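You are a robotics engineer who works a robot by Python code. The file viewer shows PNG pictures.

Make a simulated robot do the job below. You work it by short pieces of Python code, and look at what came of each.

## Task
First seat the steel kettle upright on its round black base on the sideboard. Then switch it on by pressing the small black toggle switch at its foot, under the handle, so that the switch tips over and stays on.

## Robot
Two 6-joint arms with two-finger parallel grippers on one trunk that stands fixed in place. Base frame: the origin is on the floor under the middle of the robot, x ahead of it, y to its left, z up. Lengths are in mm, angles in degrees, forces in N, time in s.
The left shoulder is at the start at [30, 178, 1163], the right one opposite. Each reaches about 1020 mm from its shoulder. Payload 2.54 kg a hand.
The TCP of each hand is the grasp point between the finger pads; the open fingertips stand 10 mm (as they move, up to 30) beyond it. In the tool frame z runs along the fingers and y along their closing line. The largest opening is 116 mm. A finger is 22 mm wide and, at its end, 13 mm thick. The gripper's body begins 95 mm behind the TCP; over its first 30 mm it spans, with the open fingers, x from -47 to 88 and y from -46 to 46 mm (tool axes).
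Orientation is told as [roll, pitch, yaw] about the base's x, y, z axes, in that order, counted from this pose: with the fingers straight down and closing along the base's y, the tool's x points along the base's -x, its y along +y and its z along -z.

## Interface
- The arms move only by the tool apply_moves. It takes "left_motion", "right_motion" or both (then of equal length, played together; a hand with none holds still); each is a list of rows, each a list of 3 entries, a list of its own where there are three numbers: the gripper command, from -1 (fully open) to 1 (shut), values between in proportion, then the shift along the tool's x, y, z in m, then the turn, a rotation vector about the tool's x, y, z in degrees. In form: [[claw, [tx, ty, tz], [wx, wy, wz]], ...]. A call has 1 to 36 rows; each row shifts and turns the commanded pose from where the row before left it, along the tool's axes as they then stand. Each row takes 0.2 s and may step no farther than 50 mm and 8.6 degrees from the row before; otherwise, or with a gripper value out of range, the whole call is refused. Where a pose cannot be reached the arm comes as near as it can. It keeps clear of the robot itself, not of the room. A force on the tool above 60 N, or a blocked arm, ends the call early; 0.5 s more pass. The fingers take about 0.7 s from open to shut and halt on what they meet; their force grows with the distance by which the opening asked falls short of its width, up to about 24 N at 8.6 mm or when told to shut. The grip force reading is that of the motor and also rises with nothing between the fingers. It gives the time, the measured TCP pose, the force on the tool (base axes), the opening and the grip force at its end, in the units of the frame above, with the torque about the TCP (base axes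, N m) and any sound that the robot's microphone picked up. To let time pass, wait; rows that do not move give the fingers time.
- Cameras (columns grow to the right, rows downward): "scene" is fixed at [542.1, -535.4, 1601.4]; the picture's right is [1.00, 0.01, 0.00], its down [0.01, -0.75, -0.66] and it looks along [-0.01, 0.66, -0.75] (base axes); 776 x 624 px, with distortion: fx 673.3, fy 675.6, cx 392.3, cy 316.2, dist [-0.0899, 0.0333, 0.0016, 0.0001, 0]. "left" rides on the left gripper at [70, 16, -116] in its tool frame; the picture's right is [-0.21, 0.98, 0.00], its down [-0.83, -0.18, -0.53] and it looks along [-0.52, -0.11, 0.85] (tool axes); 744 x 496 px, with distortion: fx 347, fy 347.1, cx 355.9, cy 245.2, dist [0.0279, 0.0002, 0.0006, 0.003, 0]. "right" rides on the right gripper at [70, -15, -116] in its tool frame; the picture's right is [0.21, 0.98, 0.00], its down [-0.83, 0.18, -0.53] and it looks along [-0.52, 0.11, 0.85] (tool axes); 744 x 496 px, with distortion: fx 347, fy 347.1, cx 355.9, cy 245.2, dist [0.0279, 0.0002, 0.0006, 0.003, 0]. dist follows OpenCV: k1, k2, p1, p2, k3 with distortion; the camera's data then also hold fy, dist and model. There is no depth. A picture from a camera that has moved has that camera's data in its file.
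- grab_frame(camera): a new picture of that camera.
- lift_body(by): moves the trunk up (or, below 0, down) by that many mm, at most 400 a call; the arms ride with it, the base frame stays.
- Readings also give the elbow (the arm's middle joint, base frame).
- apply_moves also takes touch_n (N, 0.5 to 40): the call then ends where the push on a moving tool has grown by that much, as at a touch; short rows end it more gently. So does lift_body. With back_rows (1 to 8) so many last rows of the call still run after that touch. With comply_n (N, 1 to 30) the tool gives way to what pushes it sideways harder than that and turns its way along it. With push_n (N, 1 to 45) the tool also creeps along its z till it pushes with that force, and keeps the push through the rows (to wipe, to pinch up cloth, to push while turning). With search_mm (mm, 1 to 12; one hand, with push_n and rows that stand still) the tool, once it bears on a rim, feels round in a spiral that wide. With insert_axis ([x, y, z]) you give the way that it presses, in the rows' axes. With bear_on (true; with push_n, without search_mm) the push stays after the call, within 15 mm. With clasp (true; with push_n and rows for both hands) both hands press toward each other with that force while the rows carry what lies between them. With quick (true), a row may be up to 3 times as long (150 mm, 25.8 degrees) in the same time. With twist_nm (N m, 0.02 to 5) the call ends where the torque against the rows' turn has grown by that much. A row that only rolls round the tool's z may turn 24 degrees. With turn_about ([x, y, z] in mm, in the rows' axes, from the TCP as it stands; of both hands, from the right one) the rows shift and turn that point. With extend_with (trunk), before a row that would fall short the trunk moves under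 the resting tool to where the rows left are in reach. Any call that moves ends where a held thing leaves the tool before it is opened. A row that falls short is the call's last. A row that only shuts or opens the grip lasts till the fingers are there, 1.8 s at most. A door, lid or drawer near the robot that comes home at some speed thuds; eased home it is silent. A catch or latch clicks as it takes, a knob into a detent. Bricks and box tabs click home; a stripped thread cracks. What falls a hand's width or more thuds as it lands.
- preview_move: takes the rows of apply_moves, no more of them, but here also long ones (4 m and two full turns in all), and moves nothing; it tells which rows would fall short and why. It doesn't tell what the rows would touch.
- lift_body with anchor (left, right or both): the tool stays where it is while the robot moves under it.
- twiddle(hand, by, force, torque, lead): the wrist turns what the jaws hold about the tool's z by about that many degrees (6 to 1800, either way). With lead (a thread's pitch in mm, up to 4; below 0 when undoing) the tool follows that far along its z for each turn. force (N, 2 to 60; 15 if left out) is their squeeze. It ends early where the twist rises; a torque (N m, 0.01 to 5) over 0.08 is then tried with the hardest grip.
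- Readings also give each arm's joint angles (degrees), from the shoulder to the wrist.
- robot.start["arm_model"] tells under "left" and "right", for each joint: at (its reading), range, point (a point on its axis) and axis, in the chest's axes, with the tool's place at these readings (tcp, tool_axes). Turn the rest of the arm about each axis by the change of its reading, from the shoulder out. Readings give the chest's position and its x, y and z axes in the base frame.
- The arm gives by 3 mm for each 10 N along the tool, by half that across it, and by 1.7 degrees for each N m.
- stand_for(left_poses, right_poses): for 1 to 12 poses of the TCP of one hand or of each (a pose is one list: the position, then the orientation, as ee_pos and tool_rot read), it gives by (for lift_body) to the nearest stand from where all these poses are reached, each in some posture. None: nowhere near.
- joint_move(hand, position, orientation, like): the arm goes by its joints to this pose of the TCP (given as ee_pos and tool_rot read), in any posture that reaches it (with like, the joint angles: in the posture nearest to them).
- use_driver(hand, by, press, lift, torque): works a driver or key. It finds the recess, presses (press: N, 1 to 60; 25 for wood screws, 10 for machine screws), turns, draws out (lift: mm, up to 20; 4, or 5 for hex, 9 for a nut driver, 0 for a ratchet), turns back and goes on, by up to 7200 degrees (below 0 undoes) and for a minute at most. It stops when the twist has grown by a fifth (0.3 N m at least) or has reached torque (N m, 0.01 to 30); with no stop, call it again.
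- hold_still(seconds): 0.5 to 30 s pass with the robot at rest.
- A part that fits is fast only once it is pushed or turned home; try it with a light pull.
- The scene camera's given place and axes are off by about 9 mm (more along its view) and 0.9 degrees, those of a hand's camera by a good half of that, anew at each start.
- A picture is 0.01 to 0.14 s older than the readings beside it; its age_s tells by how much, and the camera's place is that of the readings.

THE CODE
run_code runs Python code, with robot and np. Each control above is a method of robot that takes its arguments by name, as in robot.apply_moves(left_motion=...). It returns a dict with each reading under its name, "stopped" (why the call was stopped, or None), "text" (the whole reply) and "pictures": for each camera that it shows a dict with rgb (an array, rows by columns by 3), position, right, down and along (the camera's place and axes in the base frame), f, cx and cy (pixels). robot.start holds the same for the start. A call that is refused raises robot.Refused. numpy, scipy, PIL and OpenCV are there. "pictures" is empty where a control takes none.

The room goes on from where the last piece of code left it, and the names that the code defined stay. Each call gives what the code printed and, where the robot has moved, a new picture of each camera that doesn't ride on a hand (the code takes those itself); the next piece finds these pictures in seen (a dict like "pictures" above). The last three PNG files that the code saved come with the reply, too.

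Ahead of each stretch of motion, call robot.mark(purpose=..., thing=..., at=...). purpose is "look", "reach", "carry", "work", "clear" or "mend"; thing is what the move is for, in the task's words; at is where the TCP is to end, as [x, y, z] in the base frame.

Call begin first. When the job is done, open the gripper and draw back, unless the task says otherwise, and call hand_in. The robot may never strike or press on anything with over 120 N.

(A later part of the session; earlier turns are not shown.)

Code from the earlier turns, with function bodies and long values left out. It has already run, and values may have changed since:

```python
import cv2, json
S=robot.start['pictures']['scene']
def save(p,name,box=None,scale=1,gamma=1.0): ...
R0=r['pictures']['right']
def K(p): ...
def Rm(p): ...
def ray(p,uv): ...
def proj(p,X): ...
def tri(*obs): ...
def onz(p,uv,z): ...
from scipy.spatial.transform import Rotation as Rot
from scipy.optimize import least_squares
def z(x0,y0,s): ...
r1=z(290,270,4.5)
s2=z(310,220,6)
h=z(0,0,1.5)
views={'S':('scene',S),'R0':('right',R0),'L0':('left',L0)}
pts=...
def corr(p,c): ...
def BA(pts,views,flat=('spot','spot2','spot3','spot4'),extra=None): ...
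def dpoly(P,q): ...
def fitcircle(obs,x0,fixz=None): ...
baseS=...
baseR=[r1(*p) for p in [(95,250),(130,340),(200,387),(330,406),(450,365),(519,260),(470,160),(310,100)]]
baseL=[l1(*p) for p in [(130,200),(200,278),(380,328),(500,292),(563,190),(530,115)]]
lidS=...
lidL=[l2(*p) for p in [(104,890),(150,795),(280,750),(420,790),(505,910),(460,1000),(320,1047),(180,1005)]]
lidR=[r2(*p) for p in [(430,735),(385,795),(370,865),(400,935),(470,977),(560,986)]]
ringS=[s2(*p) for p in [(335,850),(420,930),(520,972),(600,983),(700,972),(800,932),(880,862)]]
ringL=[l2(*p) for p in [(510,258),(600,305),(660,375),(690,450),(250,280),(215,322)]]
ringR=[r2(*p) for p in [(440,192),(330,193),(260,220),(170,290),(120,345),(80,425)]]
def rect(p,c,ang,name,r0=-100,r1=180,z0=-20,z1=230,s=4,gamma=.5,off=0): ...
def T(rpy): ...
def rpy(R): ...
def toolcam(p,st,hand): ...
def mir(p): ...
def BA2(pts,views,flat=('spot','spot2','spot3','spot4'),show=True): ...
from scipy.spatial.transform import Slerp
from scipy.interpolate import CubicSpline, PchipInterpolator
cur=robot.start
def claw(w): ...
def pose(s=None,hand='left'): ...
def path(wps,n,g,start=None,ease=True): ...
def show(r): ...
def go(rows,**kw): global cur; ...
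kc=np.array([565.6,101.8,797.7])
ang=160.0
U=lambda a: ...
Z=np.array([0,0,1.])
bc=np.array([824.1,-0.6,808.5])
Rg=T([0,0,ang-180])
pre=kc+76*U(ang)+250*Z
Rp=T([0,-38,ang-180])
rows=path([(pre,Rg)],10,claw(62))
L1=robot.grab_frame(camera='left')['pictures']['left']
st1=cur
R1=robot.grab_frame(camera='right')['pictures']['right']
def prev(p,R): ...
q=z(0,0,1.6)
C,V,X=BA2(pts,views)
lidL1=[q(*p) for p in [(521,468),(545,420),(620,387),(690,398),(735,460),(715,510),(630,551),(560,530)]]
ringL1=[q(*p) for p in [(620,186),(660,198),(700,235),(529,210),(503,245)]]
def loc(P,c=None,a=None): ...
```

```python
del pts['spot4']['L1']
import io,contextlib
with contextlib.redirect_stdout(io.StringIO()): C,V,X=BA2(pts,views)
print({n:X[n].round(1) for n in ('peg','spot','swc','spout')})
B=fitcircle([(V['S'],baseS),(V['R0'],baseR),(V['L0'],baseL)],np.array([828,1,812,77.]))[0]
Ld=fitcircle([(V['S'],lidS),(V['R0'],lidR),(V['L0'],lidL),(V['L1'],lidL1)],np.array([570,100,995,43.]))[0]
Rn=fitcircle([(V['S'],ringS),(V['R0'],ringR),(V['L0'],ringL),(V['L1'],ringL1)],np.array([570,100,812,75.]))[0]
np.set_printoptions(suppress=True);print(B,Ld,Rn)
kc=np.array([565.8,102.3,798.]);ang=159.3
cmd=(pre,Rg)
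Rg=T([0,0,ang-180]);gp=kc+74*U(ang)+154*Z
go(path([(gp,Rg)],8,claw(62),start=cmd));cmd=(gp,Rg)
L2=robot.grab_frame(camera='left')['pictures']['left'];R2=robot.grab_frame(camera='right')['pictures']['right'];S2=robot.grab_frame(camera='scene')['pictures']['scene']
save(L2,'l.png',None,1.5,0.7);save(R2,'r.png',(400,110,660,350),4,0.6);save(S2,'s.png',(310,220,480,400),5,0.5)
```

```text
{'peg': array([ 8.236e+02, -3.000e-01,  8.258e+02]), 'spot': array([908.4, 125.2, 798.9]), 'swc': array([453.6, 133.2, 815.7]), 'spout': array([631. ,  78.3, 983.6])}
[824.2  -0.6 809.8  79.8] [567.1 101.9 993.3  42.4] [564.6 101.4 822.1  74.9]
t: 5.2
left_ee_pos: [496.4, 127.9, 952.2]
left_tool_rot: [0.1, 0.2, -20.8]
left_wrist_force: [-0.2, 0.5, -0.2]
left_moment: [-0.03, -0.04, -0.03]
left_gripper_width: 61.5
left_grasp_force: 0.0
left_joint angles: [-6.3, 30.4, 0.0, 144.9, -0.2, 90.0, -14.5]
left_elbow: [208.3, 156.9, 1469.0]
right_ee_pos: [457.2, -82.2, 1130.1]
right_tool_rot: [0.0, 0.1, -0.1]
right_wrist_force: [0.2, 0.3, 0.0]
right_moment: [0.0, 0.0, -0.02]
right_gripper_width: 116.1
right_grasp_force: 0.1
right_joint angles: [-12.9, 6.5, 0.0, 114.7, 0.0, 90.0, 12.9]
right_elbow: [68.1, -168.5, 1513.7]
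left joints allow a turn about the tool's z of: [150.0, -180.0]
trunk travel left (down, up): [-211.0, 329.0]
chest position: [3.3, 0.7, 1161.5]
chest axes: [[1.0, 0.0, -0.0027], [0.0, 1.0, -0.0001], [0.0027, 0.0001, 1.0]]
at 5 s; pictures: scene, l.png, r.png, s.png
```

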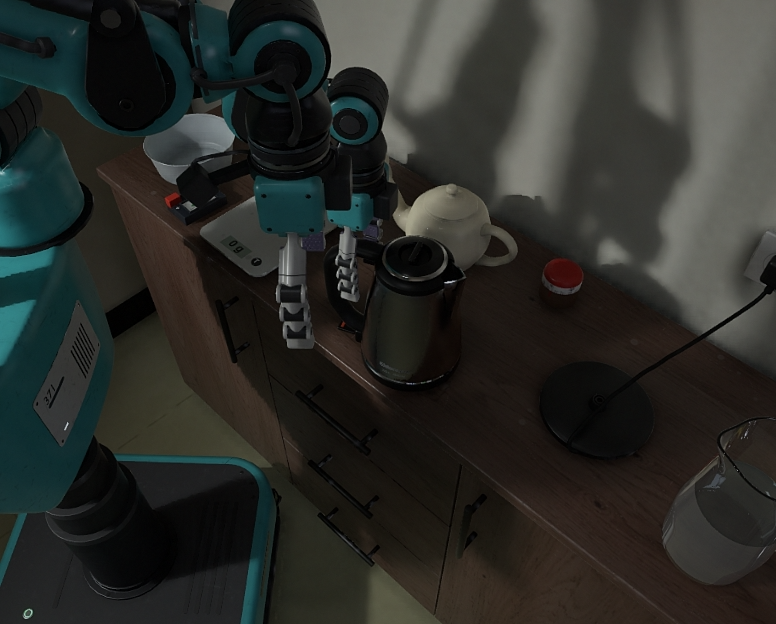

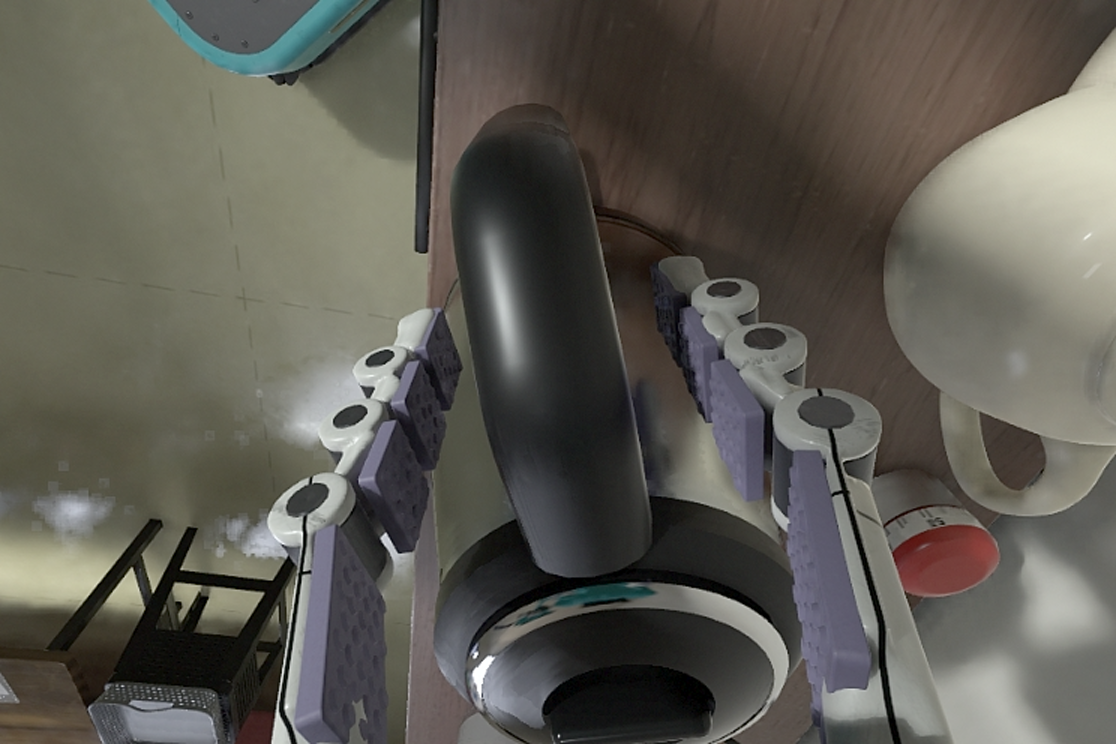

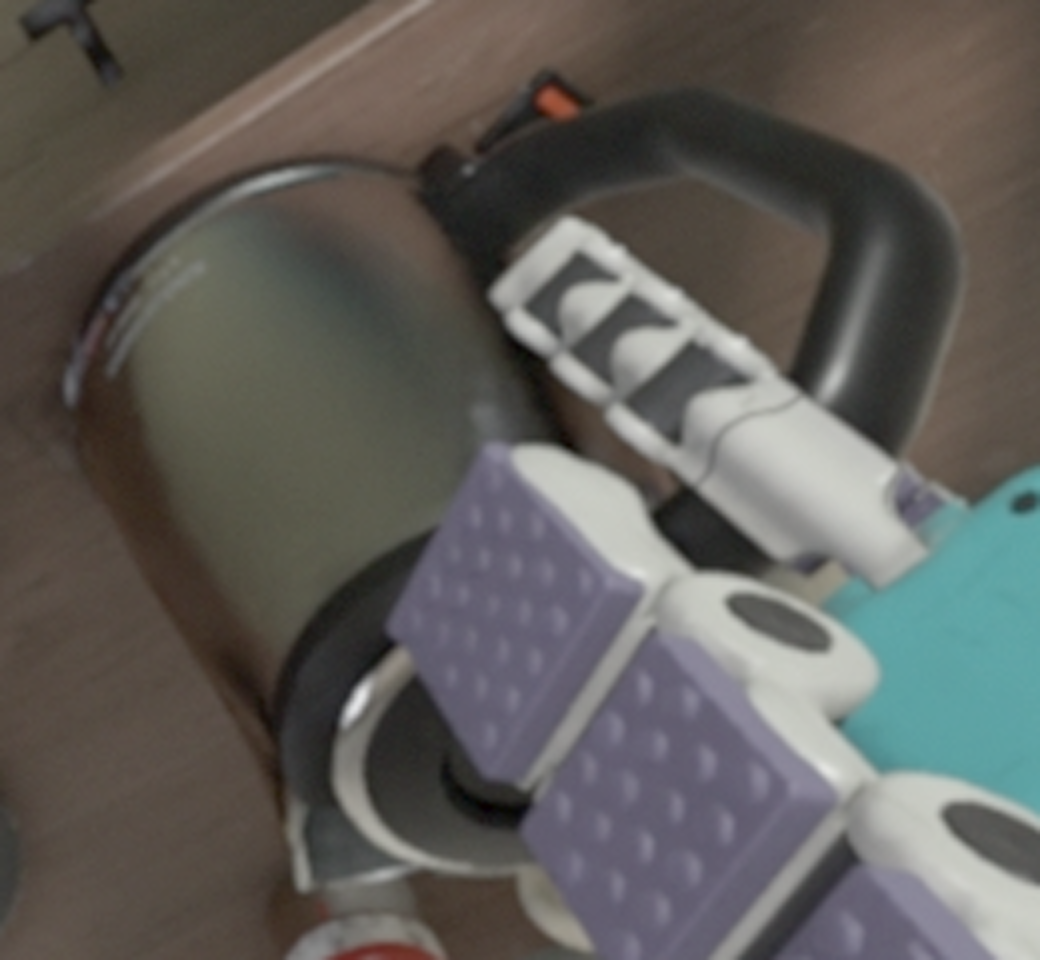

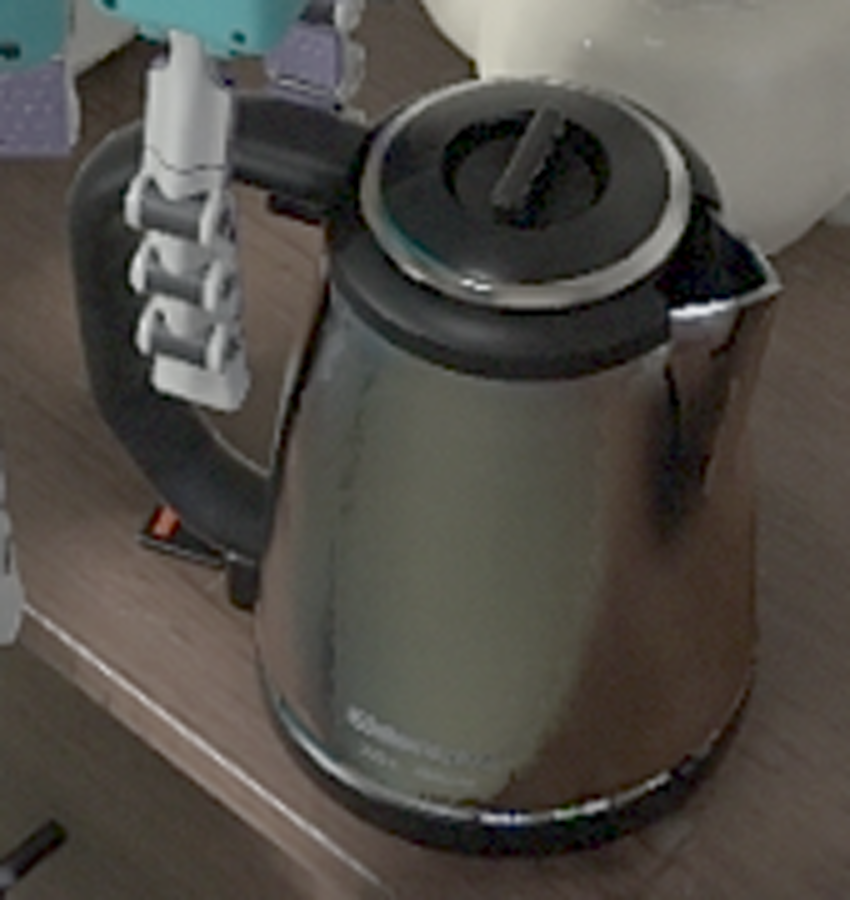

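```python
s5=z(310,220,5);r4=z(400,110,4)
cR2=corr(R2,C['right']);cL2=corr(L2,C['left'])
for a_,b_ in [((238,408),(490,297)),((156,390),(572,216))]:
    o=tri((V['S'],s5(*a_)),(V['R0'],r4(*b_)));print(loc(o[0]),o[1])
for uv in [(531,550),(651,525),(490,440),(633,420)]: print(loc(onz(cL2,h(*uv),985)))
def onplane(p,uv,P0,n):
    o,d=ray(p,uv);return o+d*((P0-o)@n)/(d@n)
for uv in [(446,310),(394,421),(375,483),(650,266),(710,361),(747,413)]: print('pad',loc(onplane(cL2,h(*uv),gp+10.5*U(ang),U(ang))))
colS=[s2(*p) for p in [(405,335),(460,395),(540,440),(630,456),(720,445),(795,412)]]
print(fitcircle([(V['S'],colS),(cL2,[h(*p) for p in [(433,640),(455,570),(510,522),(655,497),(740,520),(785,570)]])],np.array([566,102,965,53.])))
```

```text
[ 64.9  42.2 128.4] [array([-0.1,  0.2]), array([0.2, 0.3])]
[ 88.9  41.4 126.5] [array([ 0.3, -0.4]), array([-0.4, -0.6])]
[ 43.3  14.8 187. ]
[ 45.6 -14.7 187. ]
[ 78.9  15.4 187. ]
[ 77.5 -14.6 187. ]
pad [ 84.5  32.1 127.7]
pad [ 84.5  35.9 181.6]
pad [ 84.5  35.1 200.6]
pad [ 84.5 -30.  127.5]
pad [ 84.5 -31.9 181.5]
pad [ 84.5 -33.1 199.2]
(array([566.6, 100.7, 979.3,  52.1]), array([ 0.3,  0.9,  0.1, -0.2, -0.1,  0. , -2.7,  3.6, -0.2, -1.8, -2.3,
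        2.3]))
at 5 s; pictures: none, as the robot has not moved
```

```python
gp=kc+70.7*U(ang)-0.6*U(ang+90)+154*Z
rows=path([(gp,Rg)],3,lambda p,i:claw([48,38,30][i]),start=cmd)+[[1,[0,0,0],[0,0,0]]]*2
go(rows);cmd=(gp,Rg)
L3=robot.grab_frame(camera='left')['pictures']['left'];st3=cur
if 20<cur['left_gripper_width']<34 and np.linalg.norm(cur['left_wrist_force'])<12:
    robot.mark(purpose='carry',thing='steel kettle',at=(bc+gp-kc).tolist())
    p=gp+35*Z
    go(path([(p,Rg)],7,1,start=cmd));cmd=(p,Rg)
def pics():
    return [corr(robot.grab_frame(camera=c)['pictures'][c],C[c]) for c in ('scene','right','left')]
S4,R4,L4=pics()
save(np.vstack([L3['rgb'],L4['rgb']]),'l.png',None,1.2,0.7);save(R4,'r.png',(400,110,700,380),3.5,0.6);save(S4,'s.png',(310,200,480,400),5,0.5)
```

```text
t: 7.1
left_ee_pos: [500.3, 127.0, 953.8]
left_tool_rot: [0.1, 0.2, -20.8]
left_wrist_force: [-1.0, -0.2, 2.5]
left_mean force: [-0.88, -0.32, 2.24]
left_moment: [-0.03, -0.1, 0.03]
left_gripper_width: 20.3
left_grasp_force: 21.6
left_joint angles: [-6.2, 30.8, 0.0, 144.5, -0.2, 90.0, -14.5]
left_elbow: [211.1, 159.5, 1467.3]
right_ee_pos: [457.1, -82.2, 1130.2]
right_tool_rot: [0.0, 0.1, -0.1]
right_wrist_force: [-0.6, 0.4, 0.5]
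right_mean force: [0.11, 0.13, 0.08]
right_moment: [0.0, 0.03, 0.03]
right_gripper_width: 116.1
right_grasp_force: 0.1
right_joint angles: [-12.9, 6.6, 0.0, 114.8, 0.0, 90.0, 12.9]
right_elbow: [68.1, -168.5, 1513.7]
left joints allow a turn about the tool's z of: [150.0, -180.0]
trunk travel left (down, up): [-211.0, 329.0]
chest position: [3.0, 0.6, 1161.5]
chest axes: [[1.0, 0.0, -0.0024], [0.0, 1.0, 0.0], [0.0024, 0.0, 1.0]]
t: 9.1
left_ee_pos: [500.0, 128.0, 988.1]
left_tool_rot: [0.1, 0.7, -20.7]
left_wrist_force: [0.3, 0.6, -10.6]
left_moment: [0.22, 0.53, 0.0]
left_gripper_width: 20.3
left_grasp_force: 21.5
left_joint angles: [-6.4, 26.0, 0.0, 138.5, -0.3, 90.4, -14.4]
left_elbow: [184.2, 161.3, 1483.8]
right_ee_pos: [459.5, -80.8, 1129.3]
right_tool_rot: [0.0, 0.1, -0.1]
right_wrist_force: [0.4, -0.2, 0.3]
right_moment: [0.0, 0.04, 0.01]
right_gripper_width: 116.1
right_grasp_force: 0.0
right_joint angles: [-12.9, 6.5, 0.0, 114.7, 0.0, 89.9, 12.9]
right_elbow: [68.1, -168.5, 1513.7]
left joints allow a turn about the tool's z of: [150.0, -180.0]
trunk travel left (down, up): [-211.0, 329.0]
chest position: [4.2, 0.0, 1161.4]
chest axes: [[1.0, 0.0, -0.0035], [0.0, 1.0, -0.0003], [0.0035, 0.0003, 1.0]]
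at 9 s; pictures: scene, l.png, r.png, s.png
```

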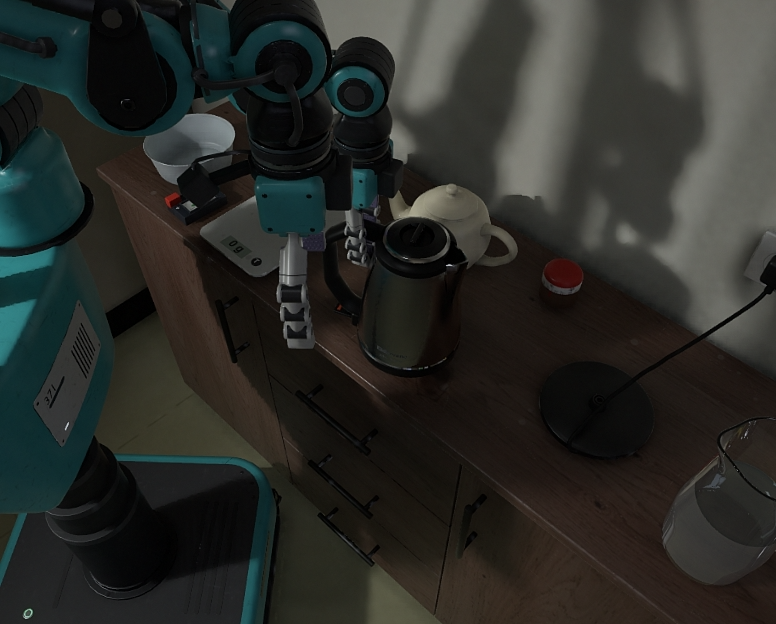

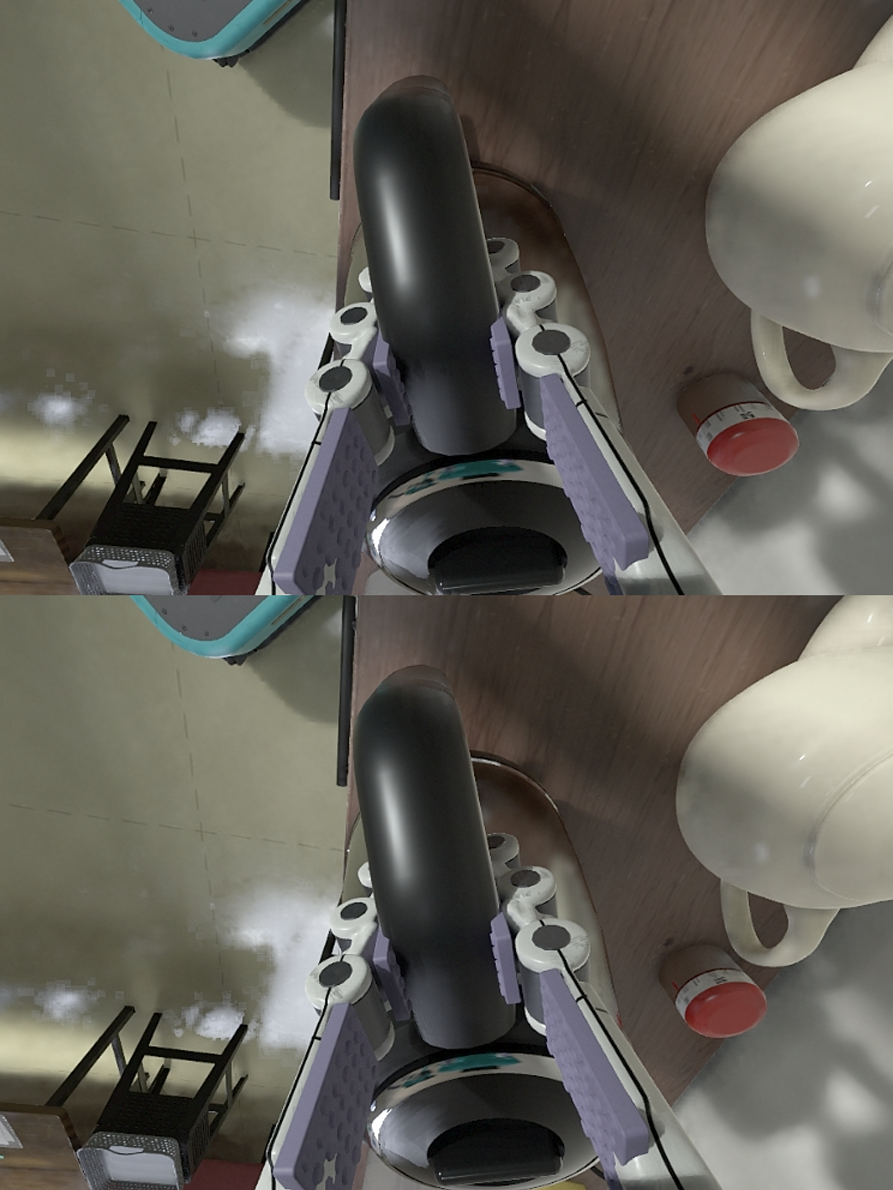

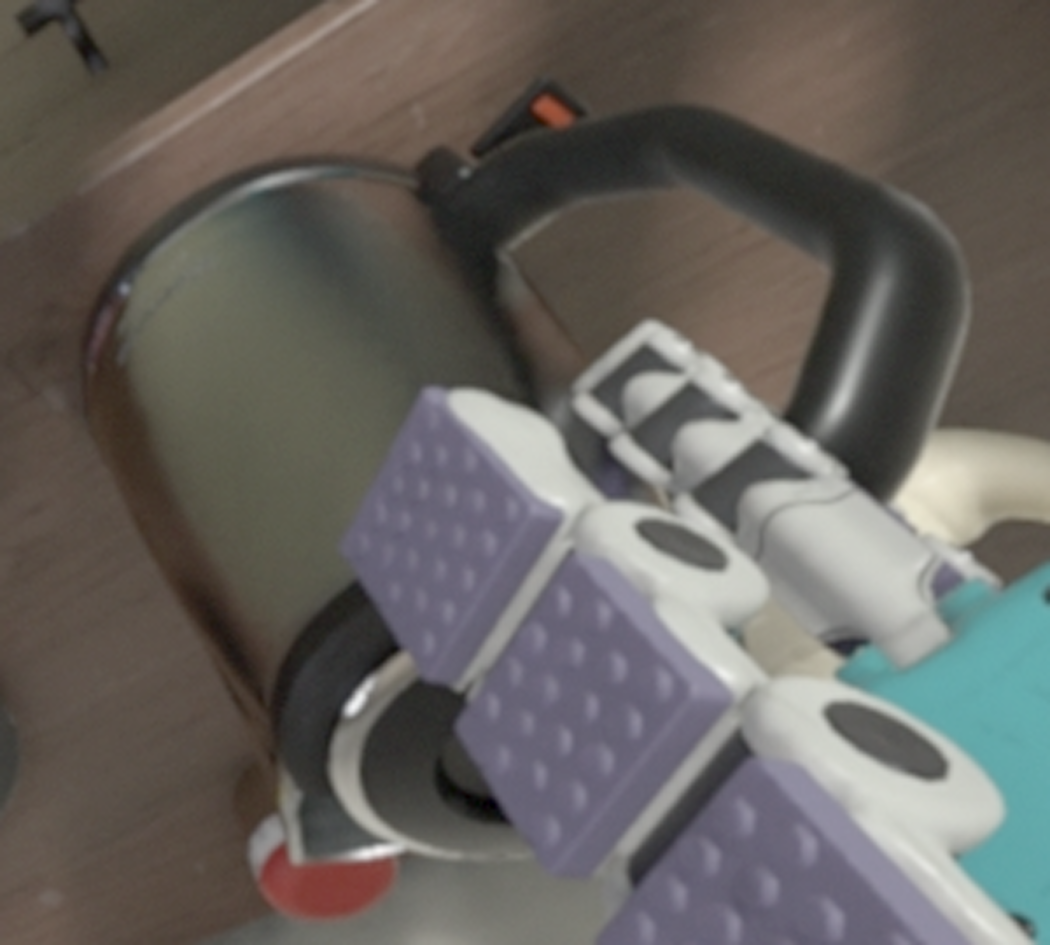

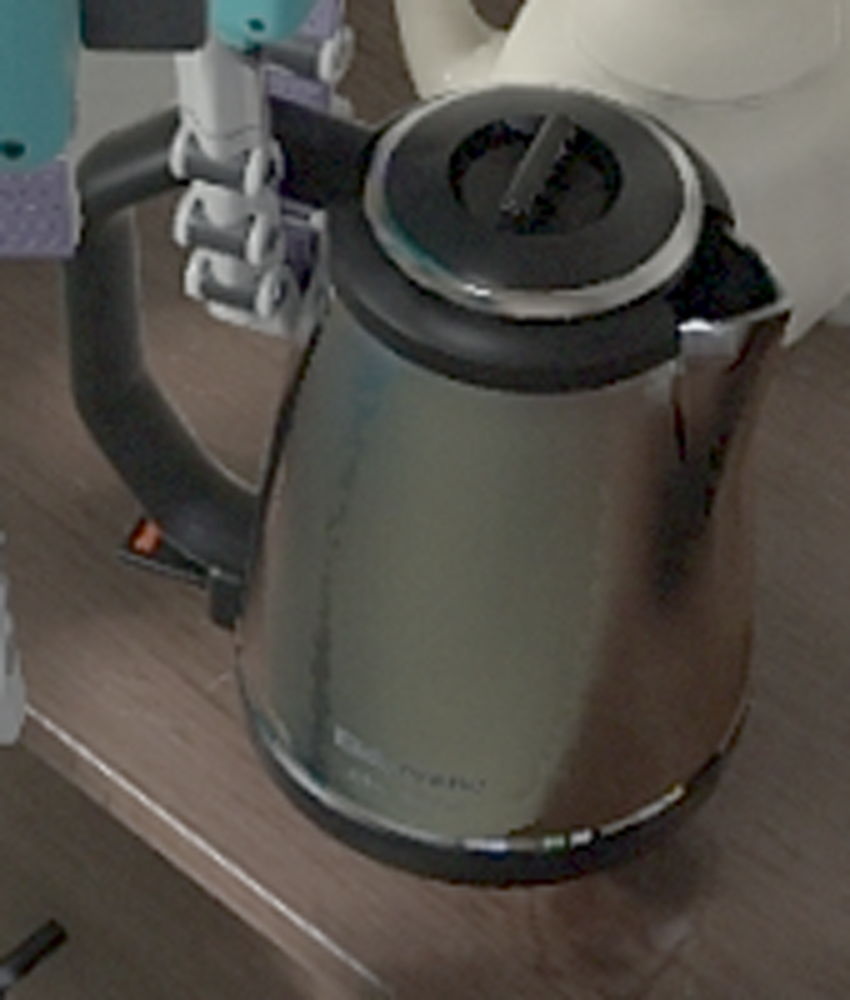

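```python
Rk0=np.c_[U(ang),U(ang+90),Z]
tt=np.linspace(0,2*np.pi,241)
def circ(x): return np.c_[x[0]+x[3]*np.cos(tt),x[1]+x[3]*np.sin(tt),0*tt+x[2]]
model={'lid':(circ(Ld)-kc)@Rk0,'ring':(circ(Rn)-kc)@Rk0,'swc':(X['swc']-kc)@Rk0,'spout':(X['spout']-kc)@Rk0}
def sd(Q,u): return dpoly(Q,np.array(u))*(1 if cv2.pointPolygonTest(Q.astype(np.float32),(float(u[0]),float(u[1])),False)>0 else -1)
def fitk(obs,p0):
    def f(x):
        R=Rk0@Rot.from_rotvec(x[3:],degrees=True).as_matrix();r=[]
        for p,n,uv in obs:
            Q=proj(p,model[n]@R.T+x[:3])
            r+= list(Q[0]-uv) if len(Q)==1 else [sd(Q,u) for u in uv]
        return np.array(r)
    s=least_squares(f,np.r_[p0,0,0,0],jac=lambda x:np.array([(f(x+d)-f(x-d))/.1 for d in np.eye(6)*.05]).T)
    print('pose',s.x.round(1),'rms',np.sqrt((s.fun**2).mean()).round(2));return s.x
k0=fitk([(V['S'],'lid',lidS),(V['S'],'ring',ringS),(V['R0'],'lid',lidR),(V['R0'],'ring',ringR)]+[(V[v],n,pts[n][v]) for v in('S','R0') for n in('swc','spout')],kc)
a=z(310,200,5);b=z(400,110,3.5)
k4=fitk([(S4,'lid',[a(*p) for p in [(365,200),(395,130),(460,93),(640,110),(685,155),(702,205),(670,270),(545,319),(450,297),(390,255)]]),
(S4,'ring',[a(*p) for p in [(265,740),(330,800),(480,846),(560,841),(675,797)]]),
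(S4,'swc',a(120,553)),(S4,'spout',a(789,303)),
(R4,'lid',[b(*p) for p in [(385,662),(342,712),(328,765),(350,815),(410,851)]]),
(R4,'ring',[b(*p) for p in [(400,179),(310,174),(250,190),(125,288),(97,345)]]),(R4,'swc',b(541,77)),(R4,'spout',b(294,860))],kc+30*Z)
print(R4['position'],V['R0']['position'])
```

```text
pose [565.9 102.1 798.8  -0.2   0.1   0. ] rms 0.5
pose [561.1 105.5 829.3  -0.   -1.7  -0.4] rms 0.47
[ 398.34165891  -94.70867078 1237.62105592] [ 398.84693539  -95.01991993 1237.88018287]
at 9 s; pictures: none, as the robot has not moved
```

```python
bc=np.array([824.2,-0.6,809.5])
def target(k,goal,cmd):
    Rk=Rk0@Rot.from_rotvec(k[3:]-k0[3:],degrees=True).as_matrix()
    ax=np.cross(Rk[:,2],Z);dR=Rot.from_rotvec(ax).as_matrix()
    kp=k[:3]-(k0[:3]-kc)
    return goal+dR@(cmd[0]-kp),dR@cmd[1]
p,Rc=target(k4,bc+66*Z,cmd);print(p,rpy(Rc))
mid=cmd[0]*.6+p*.4;mid[2]=p[2]
rows=path([(mid,Rc),(p,Rc)],16,1,start=cmd)
pv=robot.preview_move(left_motion=rows)['text'];print(pv)
assert 'every row' in pv
go(rows);cmd=(p,Rc)
S5,R5,L5=pics()
if not cur['stopped']:
    p=p-38*Z
    go(path([(p,Rc)],8,1,start=cmd,ease=False),touch_n=2.5);cmd=(p,Rc)
S6,R6,L6=pics()
save(S5,'s5.png',(480,220,776,480),3,0.5);save(R6,'r.png',(290,250,470,470),5,0.6);save(S6,'s.png',(510,250,710,470),5,0.5)
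```

```text
[ 758.24599136   22.81317626 1031.91370104] [  0.19895159  -1.79141729 -20.70311048]
every row is in reach
t: 12.6
left_ee_pos: [757.7, 20.9, 1032.8]
left_tool_rot: [0.3, -2.0, -20.7]
left_wrist_force: [-0.1, 0.4, -10.7]
left_moment: [0.2, 0.66, -0.01]
left_gripper_width: 20.3
left_grasp_force: 21.5
left_joint angles: [-12.2, 60.8, 0.0, 99.4, 0.0, 87.8, -8.4]
left_elbow: [333.3, 111.7, 1335.4]
right_ee_pos: [459.9, -81.2, 1128.5]
right_tool_rot: [0.0, 0.1, -0.1]
right_wrist_force: [-0.1, 0.2, -0.9]
right_moment: [-0.01, -0.02, 0.0]
right_gripper_width: 116.1
right_grasp_force: 0.2
right_joint angles: [-13.0, 6.2, 0.0, 114.7, -0.1, 89.9, 13.0]
right_elbow: [66.1, -170.7, 1516.9]
left joints allow a turn about the tool's z of: [160.0, -180.0]
trunk travel left (down, up): [-211.0, 329.0]
chest position: [4.8, -0.4, 1162.2]
chest axes: [[1.0, 0.0, -0.0046], [0.0, 1.0, 0.0003], [0.0046, -0.0003, 1.0]]
t: 14.7
left_ee_pos: [758.6, 22.1, 996.2]
left_tool_rot: [0.3, -2.0, -20.7]
left_wrist_force: [-0.3, -0.9, -9.3]
left_moment: [0.23, 0.49, -0.02]
left_gripper_width: 20.3
left_grasp_force: 21.5
left_joint angles: [-12.2, 62.4, 0.0, 104.5, 0.0, 87.7, -8.5]
left_elbow: [335.9, 112.7, 1324.5]
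right_ee_pos: [460.0, -81.2, 1128.4]
right_tool_rot: [0.0, 0.1, -0.1]
right_wrist_force: [0.2, -0.1, -0.1]
right_moment: [0.0, 0.01, 0.01]
right_gripper_width: 116.1
right_grasp_force: 0.0
right_joint angles: [-13.0, 6.2, 0.0, 114.7, -0.1, 89.9, 12.9]
right_elbow: [66.1, -170.7, 1516.9]
left joints allow a turn about the tool's z of: [160.0, -180.0]
trunk travel left (down, up): [-211.0, 329.0]
chest position: [4.8, -0.4, 1162.2]
chest axes: [[1.0, 0.0, -0.0046], [0.0, 1.0, 0.0003], [0.0046, -0.0003, 1.0]]
at 15 s; pictures: scene, s5.png, r.png, s.png
```

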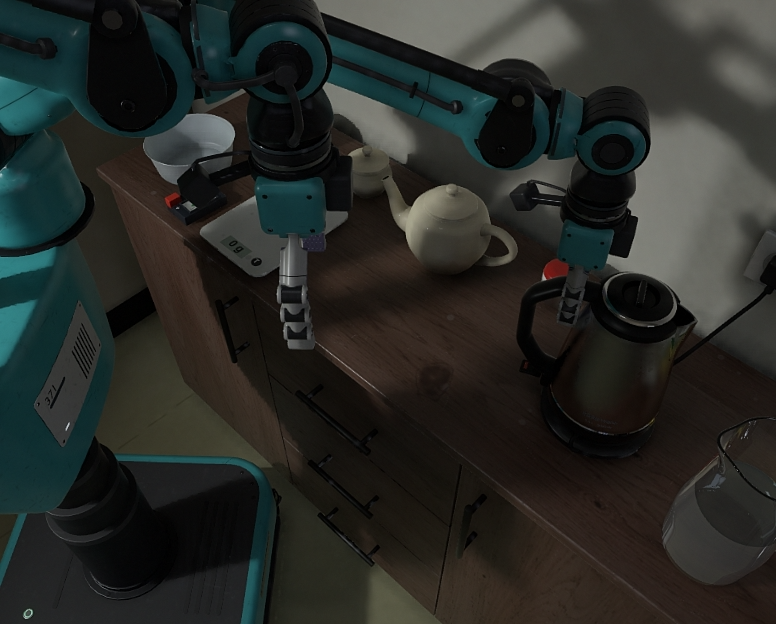

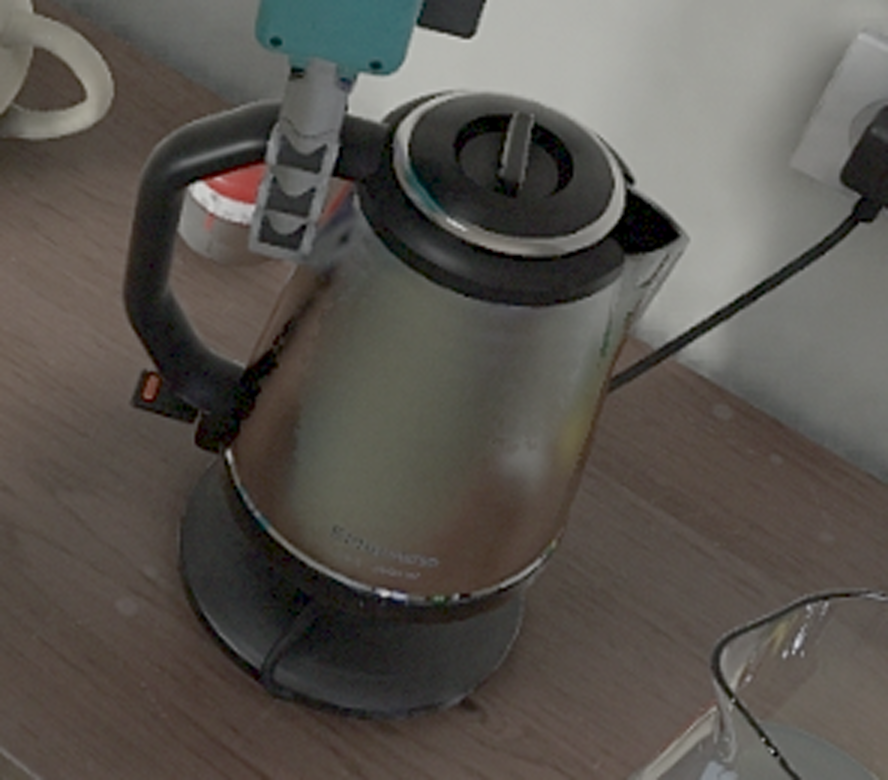

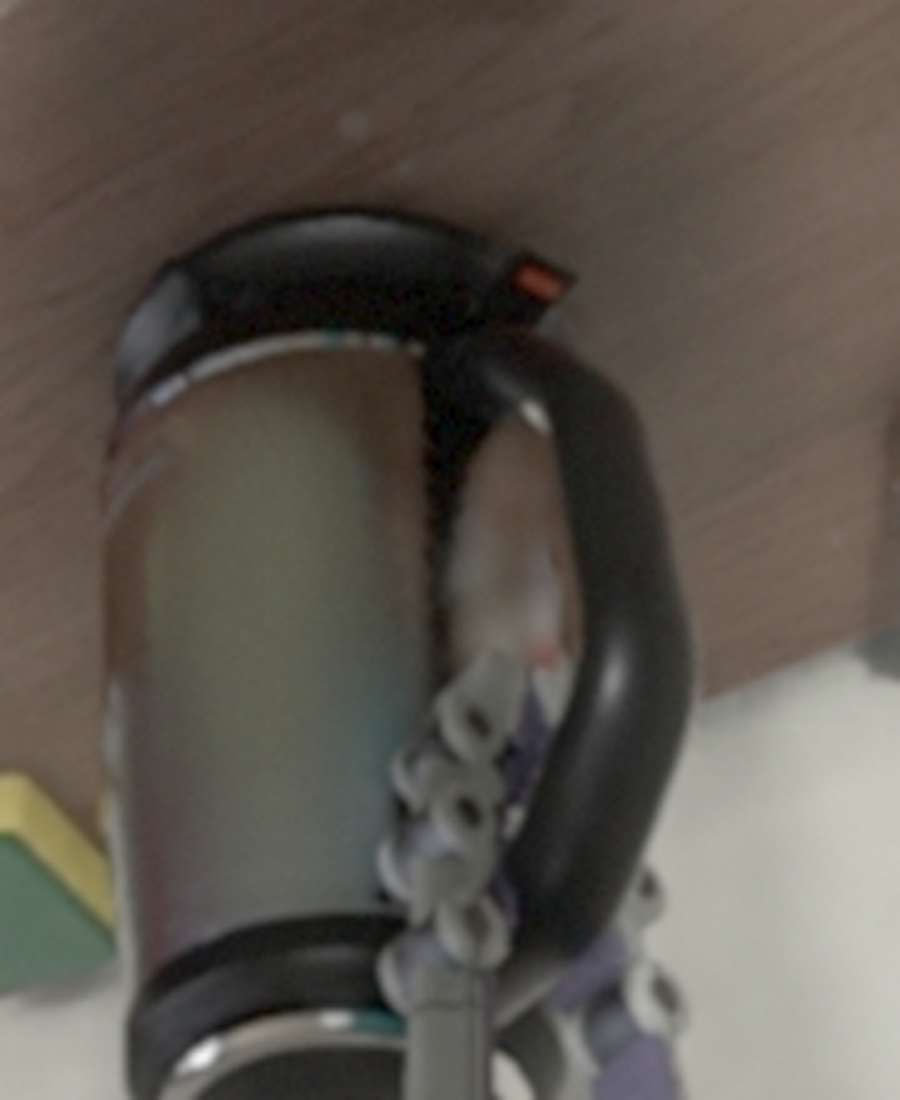

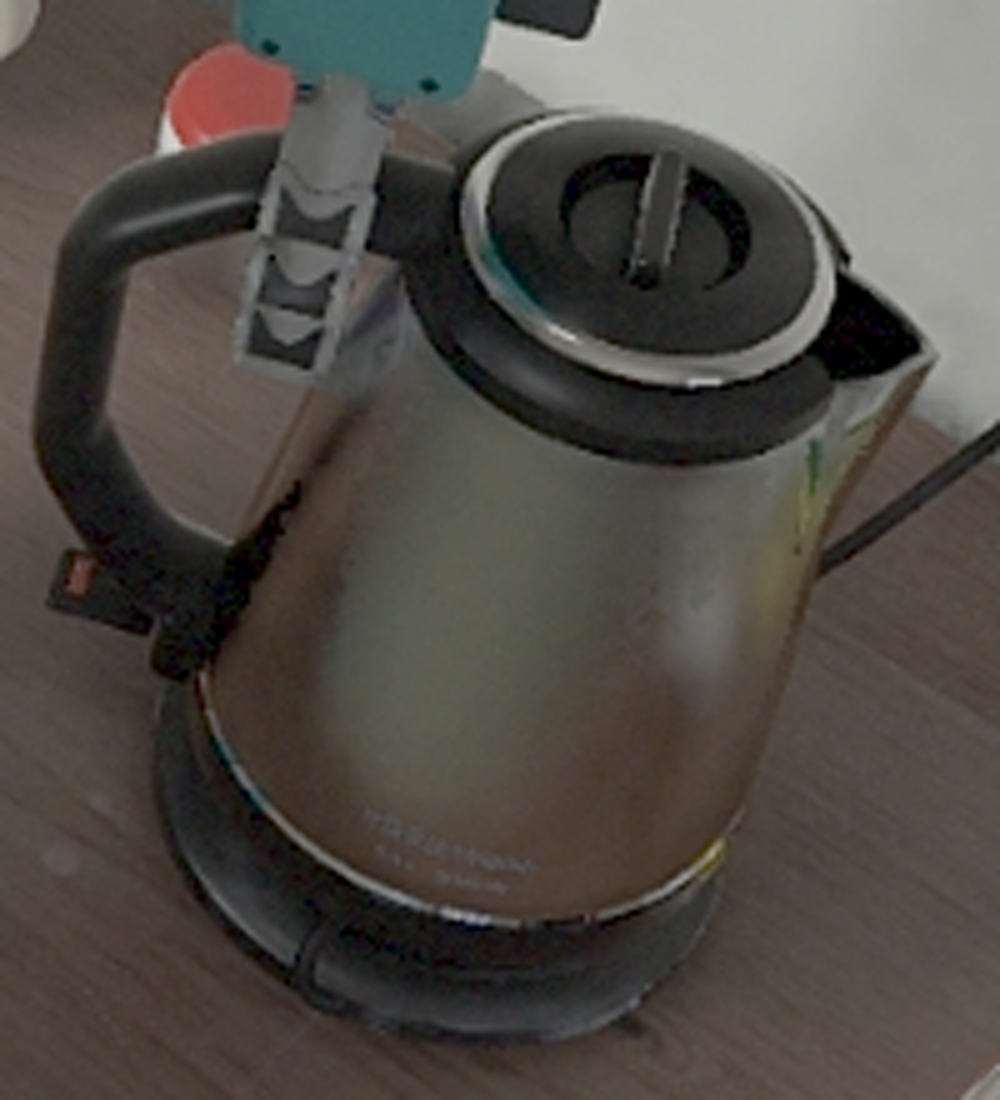

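```python
print(cur['stopped'])
a=z(510,250,5);b=z(290,250,5)
print('R spot check',proj(R6,X['spot4']),b(354,126),'|',proj(V['R0'],X['spot4']),r1(314,20))
k6=fitk([(S6,'lid',[a(*p) for p in [(461,205),(485,148),(540,117),(790,190),(825,240),(836,290),(800,355),(700,387),(580,360),(490,285)]]),
(S6,'ring',[a(*p) for p in [(202,690),(225,755),(300,845),(380,890),(465,916),(560,921),(640,903),(712,858)]]),
(S6,'swc',a(50,600)),(S6,'spout',a(938,355)),
(R6,'lid',[b(*p) for p in [(160,1092),(195,1042),(250,1015),(335,1008),(400,1018)]]),
(R6,'ring',[b(*p) for p in [(170,393),(230,358),(290,342),(350,340),(415,348)]]),(R6,'swc',b(527,251))],bc+30*Z)
print('base',fitcircle([(S6,[a(*p) for p in [(157,720),(160,790),(205,895),(265,955),(400,1020),(560,1030),(650,990),(715,900)]]),(R6,[b(*p) for p in [(117,360),(150,290),(250,232),(340,216),(430,228)]])],np.array([824,0,810,80.])))
box=(540,270,776,470)
g=lambda p:cv2.GaussianBlur(cv2.cvtColor(p['rgb'],cv2.COLOR_RGB2GRAY),(0,0),.7)
save(np.dstack([g(S),g(S6),g(S6)]),'d.png',box,4.5,0.5)
```

```text
None
R spot check [[358.93485014 273.97631156]] (360.4, 274.8) | [[359.81942571 274.01409984]] (359.3888888888889, 274.05555555555554)
pose [825.1  -2.6 839.2  -0.5   1.3  -1.1] rms 0.79
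base (array([827.6,   2.4, 805.3,  80. ]), array([-0.3, -0.1, -0.8, -0.6,  0.1, -0.6, -0.4,  0.3,  1. ,  0.3,  0.9,
        0.5,  0.5]))
at 15 s; pictures: d.png
```

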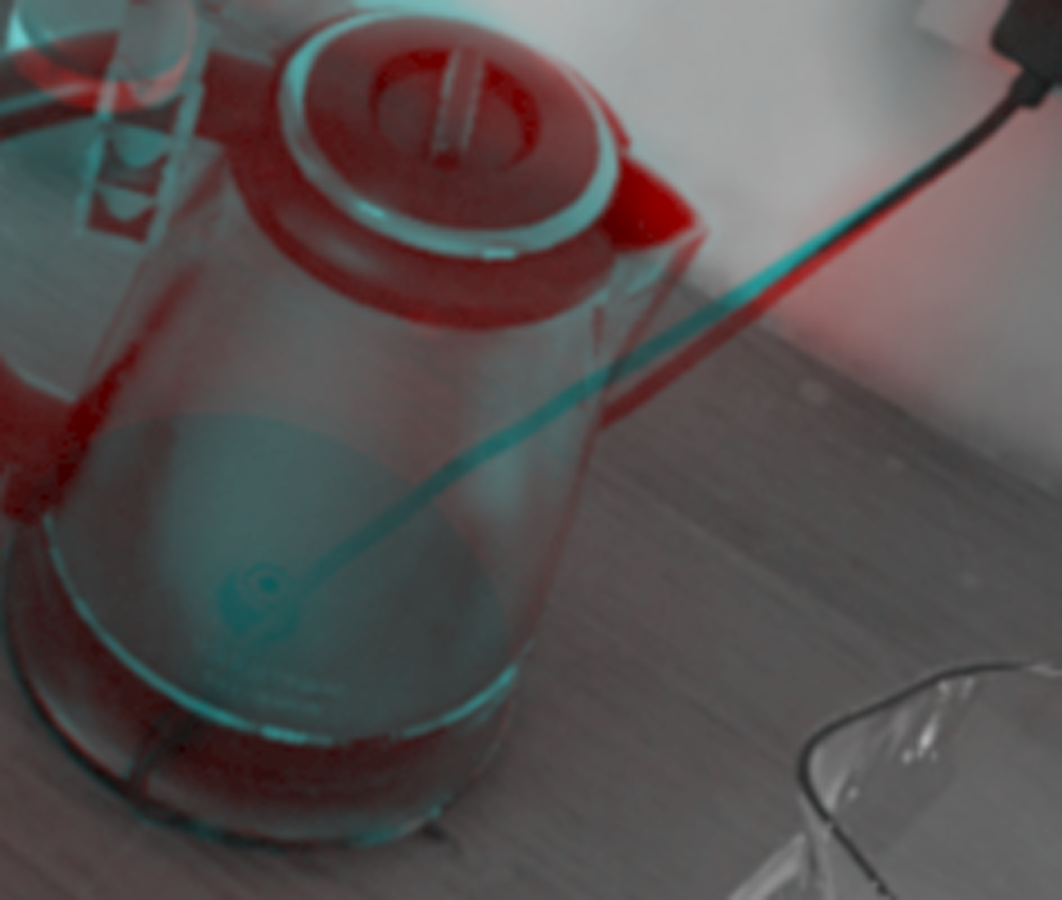

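```python
cur=robot.hold_still(seconds=1.0);print(cur['text'])
S7,R7,L7=pics()
save(np.hstack([S['rgb'][380:470,530:670],S5['rgb'][380:470,530:670]]),'a.png',None,5,0.45)
save(np.hstack([S6['rgb'][380:470,530:670],S7['rgb'][380:470,530:670]]),'b.png',None,5,0.45)
save(np.dstack([g(S),g(S5),g(S7)]),'d.png',box,4.5,0.5)
```

```text
t: 15.7
left_ee_pos: [758.4, 22.2, 996.4]
left_tool_rot: [0.2, -2.1, -20.8]
left_wrist_force: [0.2, -0.1, -10.8]
left_mean force: [-0.01, -0.33, -10.31]
left_moment: [0.21, 0.53, 0.01]
left_gripper_width: 20.3
left_grasp_force: 21.8
left_joint angles: [-12.2, 62.4, 0.0, 104.5, 0.0, 87.7, -8.6]
left_elbow: [335.9, 112.7, 1324.5]
right_ee_pos: [459.9, -81.1, 1128.5]
right_tool_rot: [0.0, 0.1, -0.1]
right_wrist_force: [0.6, 0.3, -0.6]
right_mean force: [-0.07, -0.14, -0.18]
right_moment: [0.0, 0.03, -0.01]
right_gripper_width: 116.1
right_grasp_force: 0.0
right_joint angles: [-13.0, 6.2, 0.0, 114.7, -0.1, 89.9, 12.9]
right_elbow: [66.1, -170.7, 1516.9]
trunk travel left (down, up): [-211.0, 329.0]
chest position: [4.6, -0.4, 1162.2]
chest axes: [[1.0, 0.0, -0.0045], [0.0, 1.0, 0.0003], [0.0045, -0.0003, 1.0]]
at 16 s; pictures: scene, a.png, b.png, d.png
```

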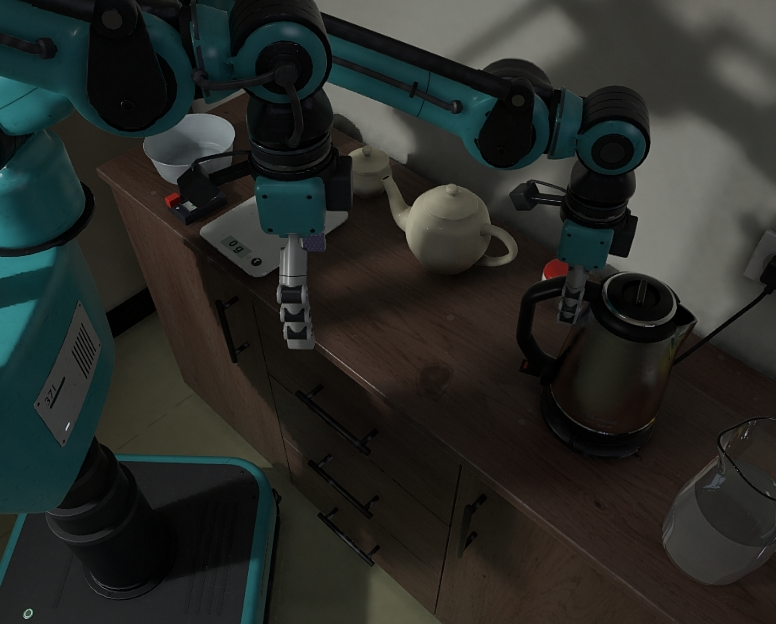

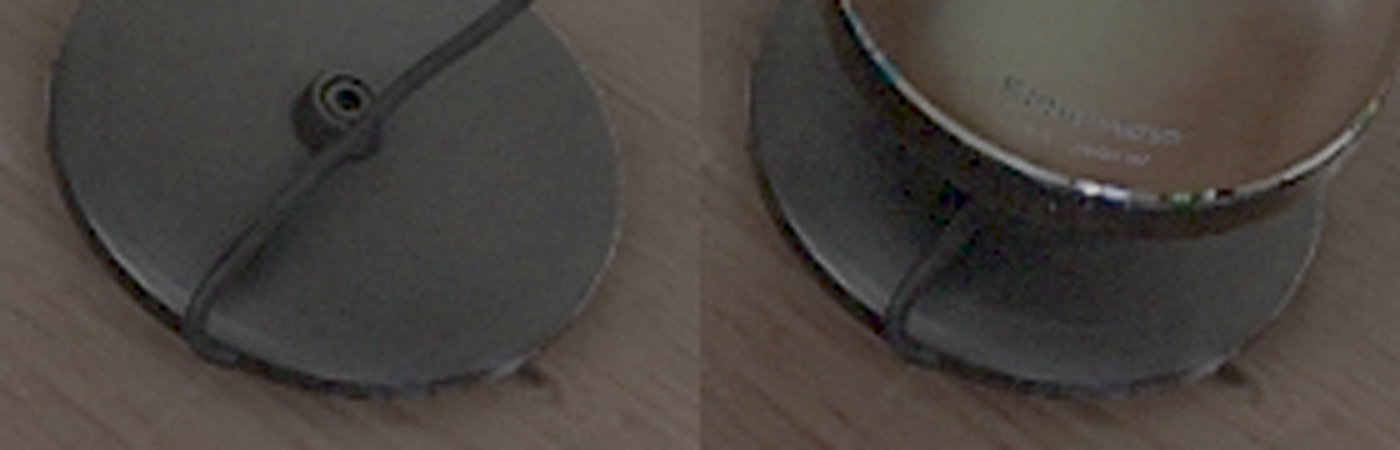

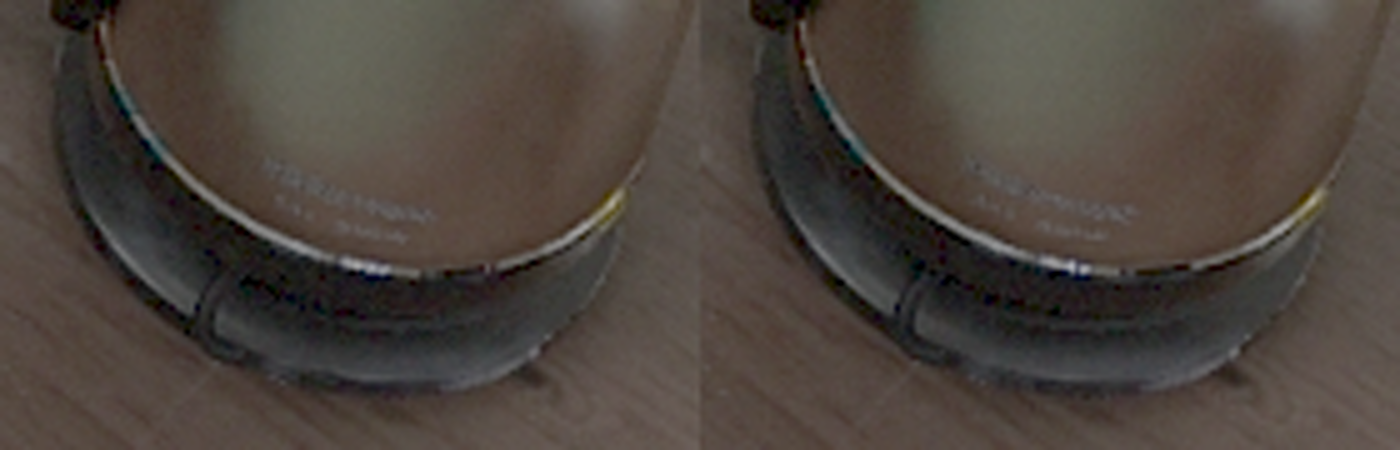

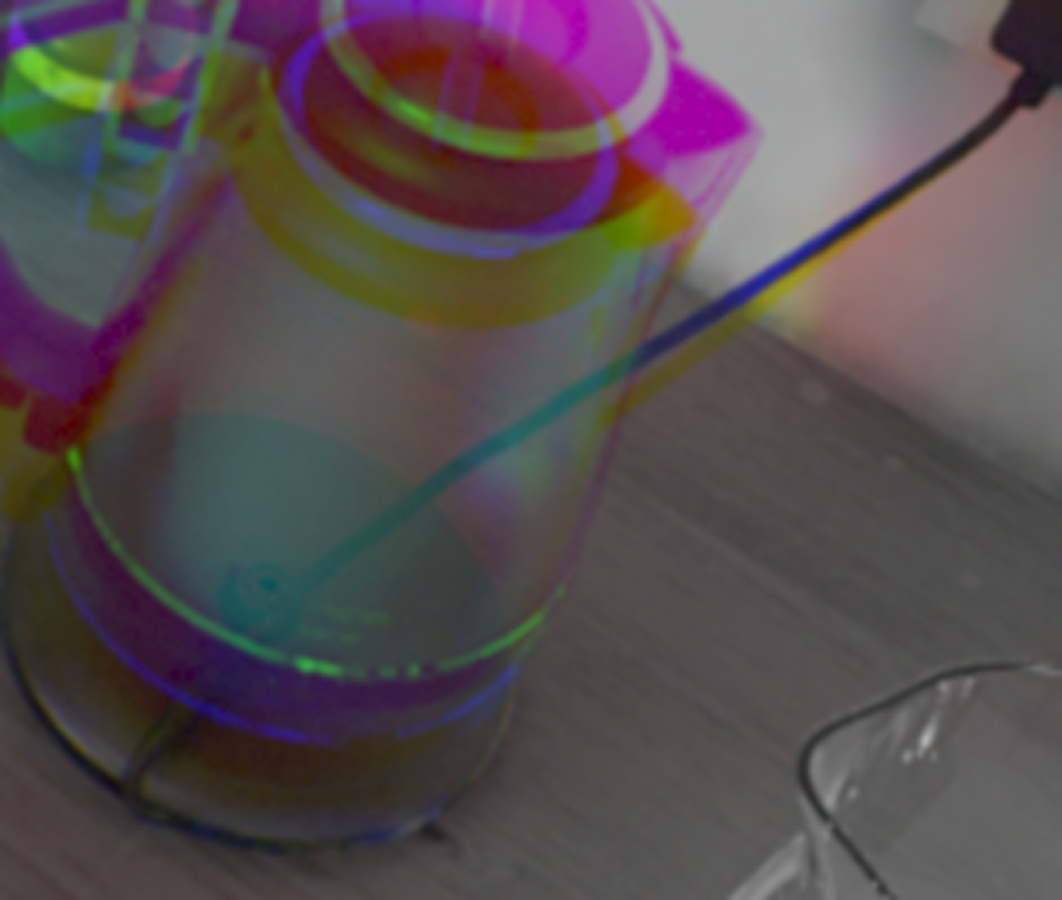

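```python
cmd6=cmd
p=cmd[0]+np.array([-62,82,44.]);mid=cmd[0]+np.array([-8,11,38.])
robot.mark(purpose='mend',thing='steel kettle',at=p.tolist())
rows=path([(mid,Rc),(p,Rc)],11,1,start=cmd)
go(rows);cmd=(p,Rc)
S8,R8,L8=pics()
save(S8,'s.png',(500,260,776,624),3.4,0.5);save(R8,'r.png',(140,260,470,496),3.6,0.6);save(L8,'l.png',None,1.5,0.6)
```

```text
t: 18.3
left_ee_pos: [696.0, 101.9, 1039.5]
left_tool_rot: [0.3, -1.9, -20.8]
left_wrist_force: [-0.7, -0.5, -11.3]
left_moment: [0.23, 0.59, 0.0]
left_gripper_width: 20.3
left_grasp_force: 21.0
left_joint angles: [-6.3, 45.7, 0.0, 111.8, 0.2, 87.8, -14.4]
left_elbow: [282.0, 152.5, 1409.4]
right_ee_pos: [459.8, -80.7, 1128.5]
right_tool_rot: [0.0, 0.1, -0.1]
right_wrist_force: [0.7, -0.1, -0.4]
right_moment: [-0.02, 0.04, 0.0]
right_gripper_width: 116.1
right_grasp_force: 0.2
right_joint angles: [-13.0, 6.3, 0.0, 114.7, 0.0, 89.9, 12.9]
right_elbow: [67.5, -167.5, 1512.9]
left joints allow a turn about the tool's z of: [150.0, -180.0]
trunk travel left (down, up): [-211.0, 329.0]
chest position: [5.1, -0.6, 1161.1]
chest axes: [[1.0, 0.0, -0.0041], [0.0, 1.0, -0.0001], [0.0041, 0.0001, 1.0]]
at 18 s; pictures: scene, s.png, r.png, l.png
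```

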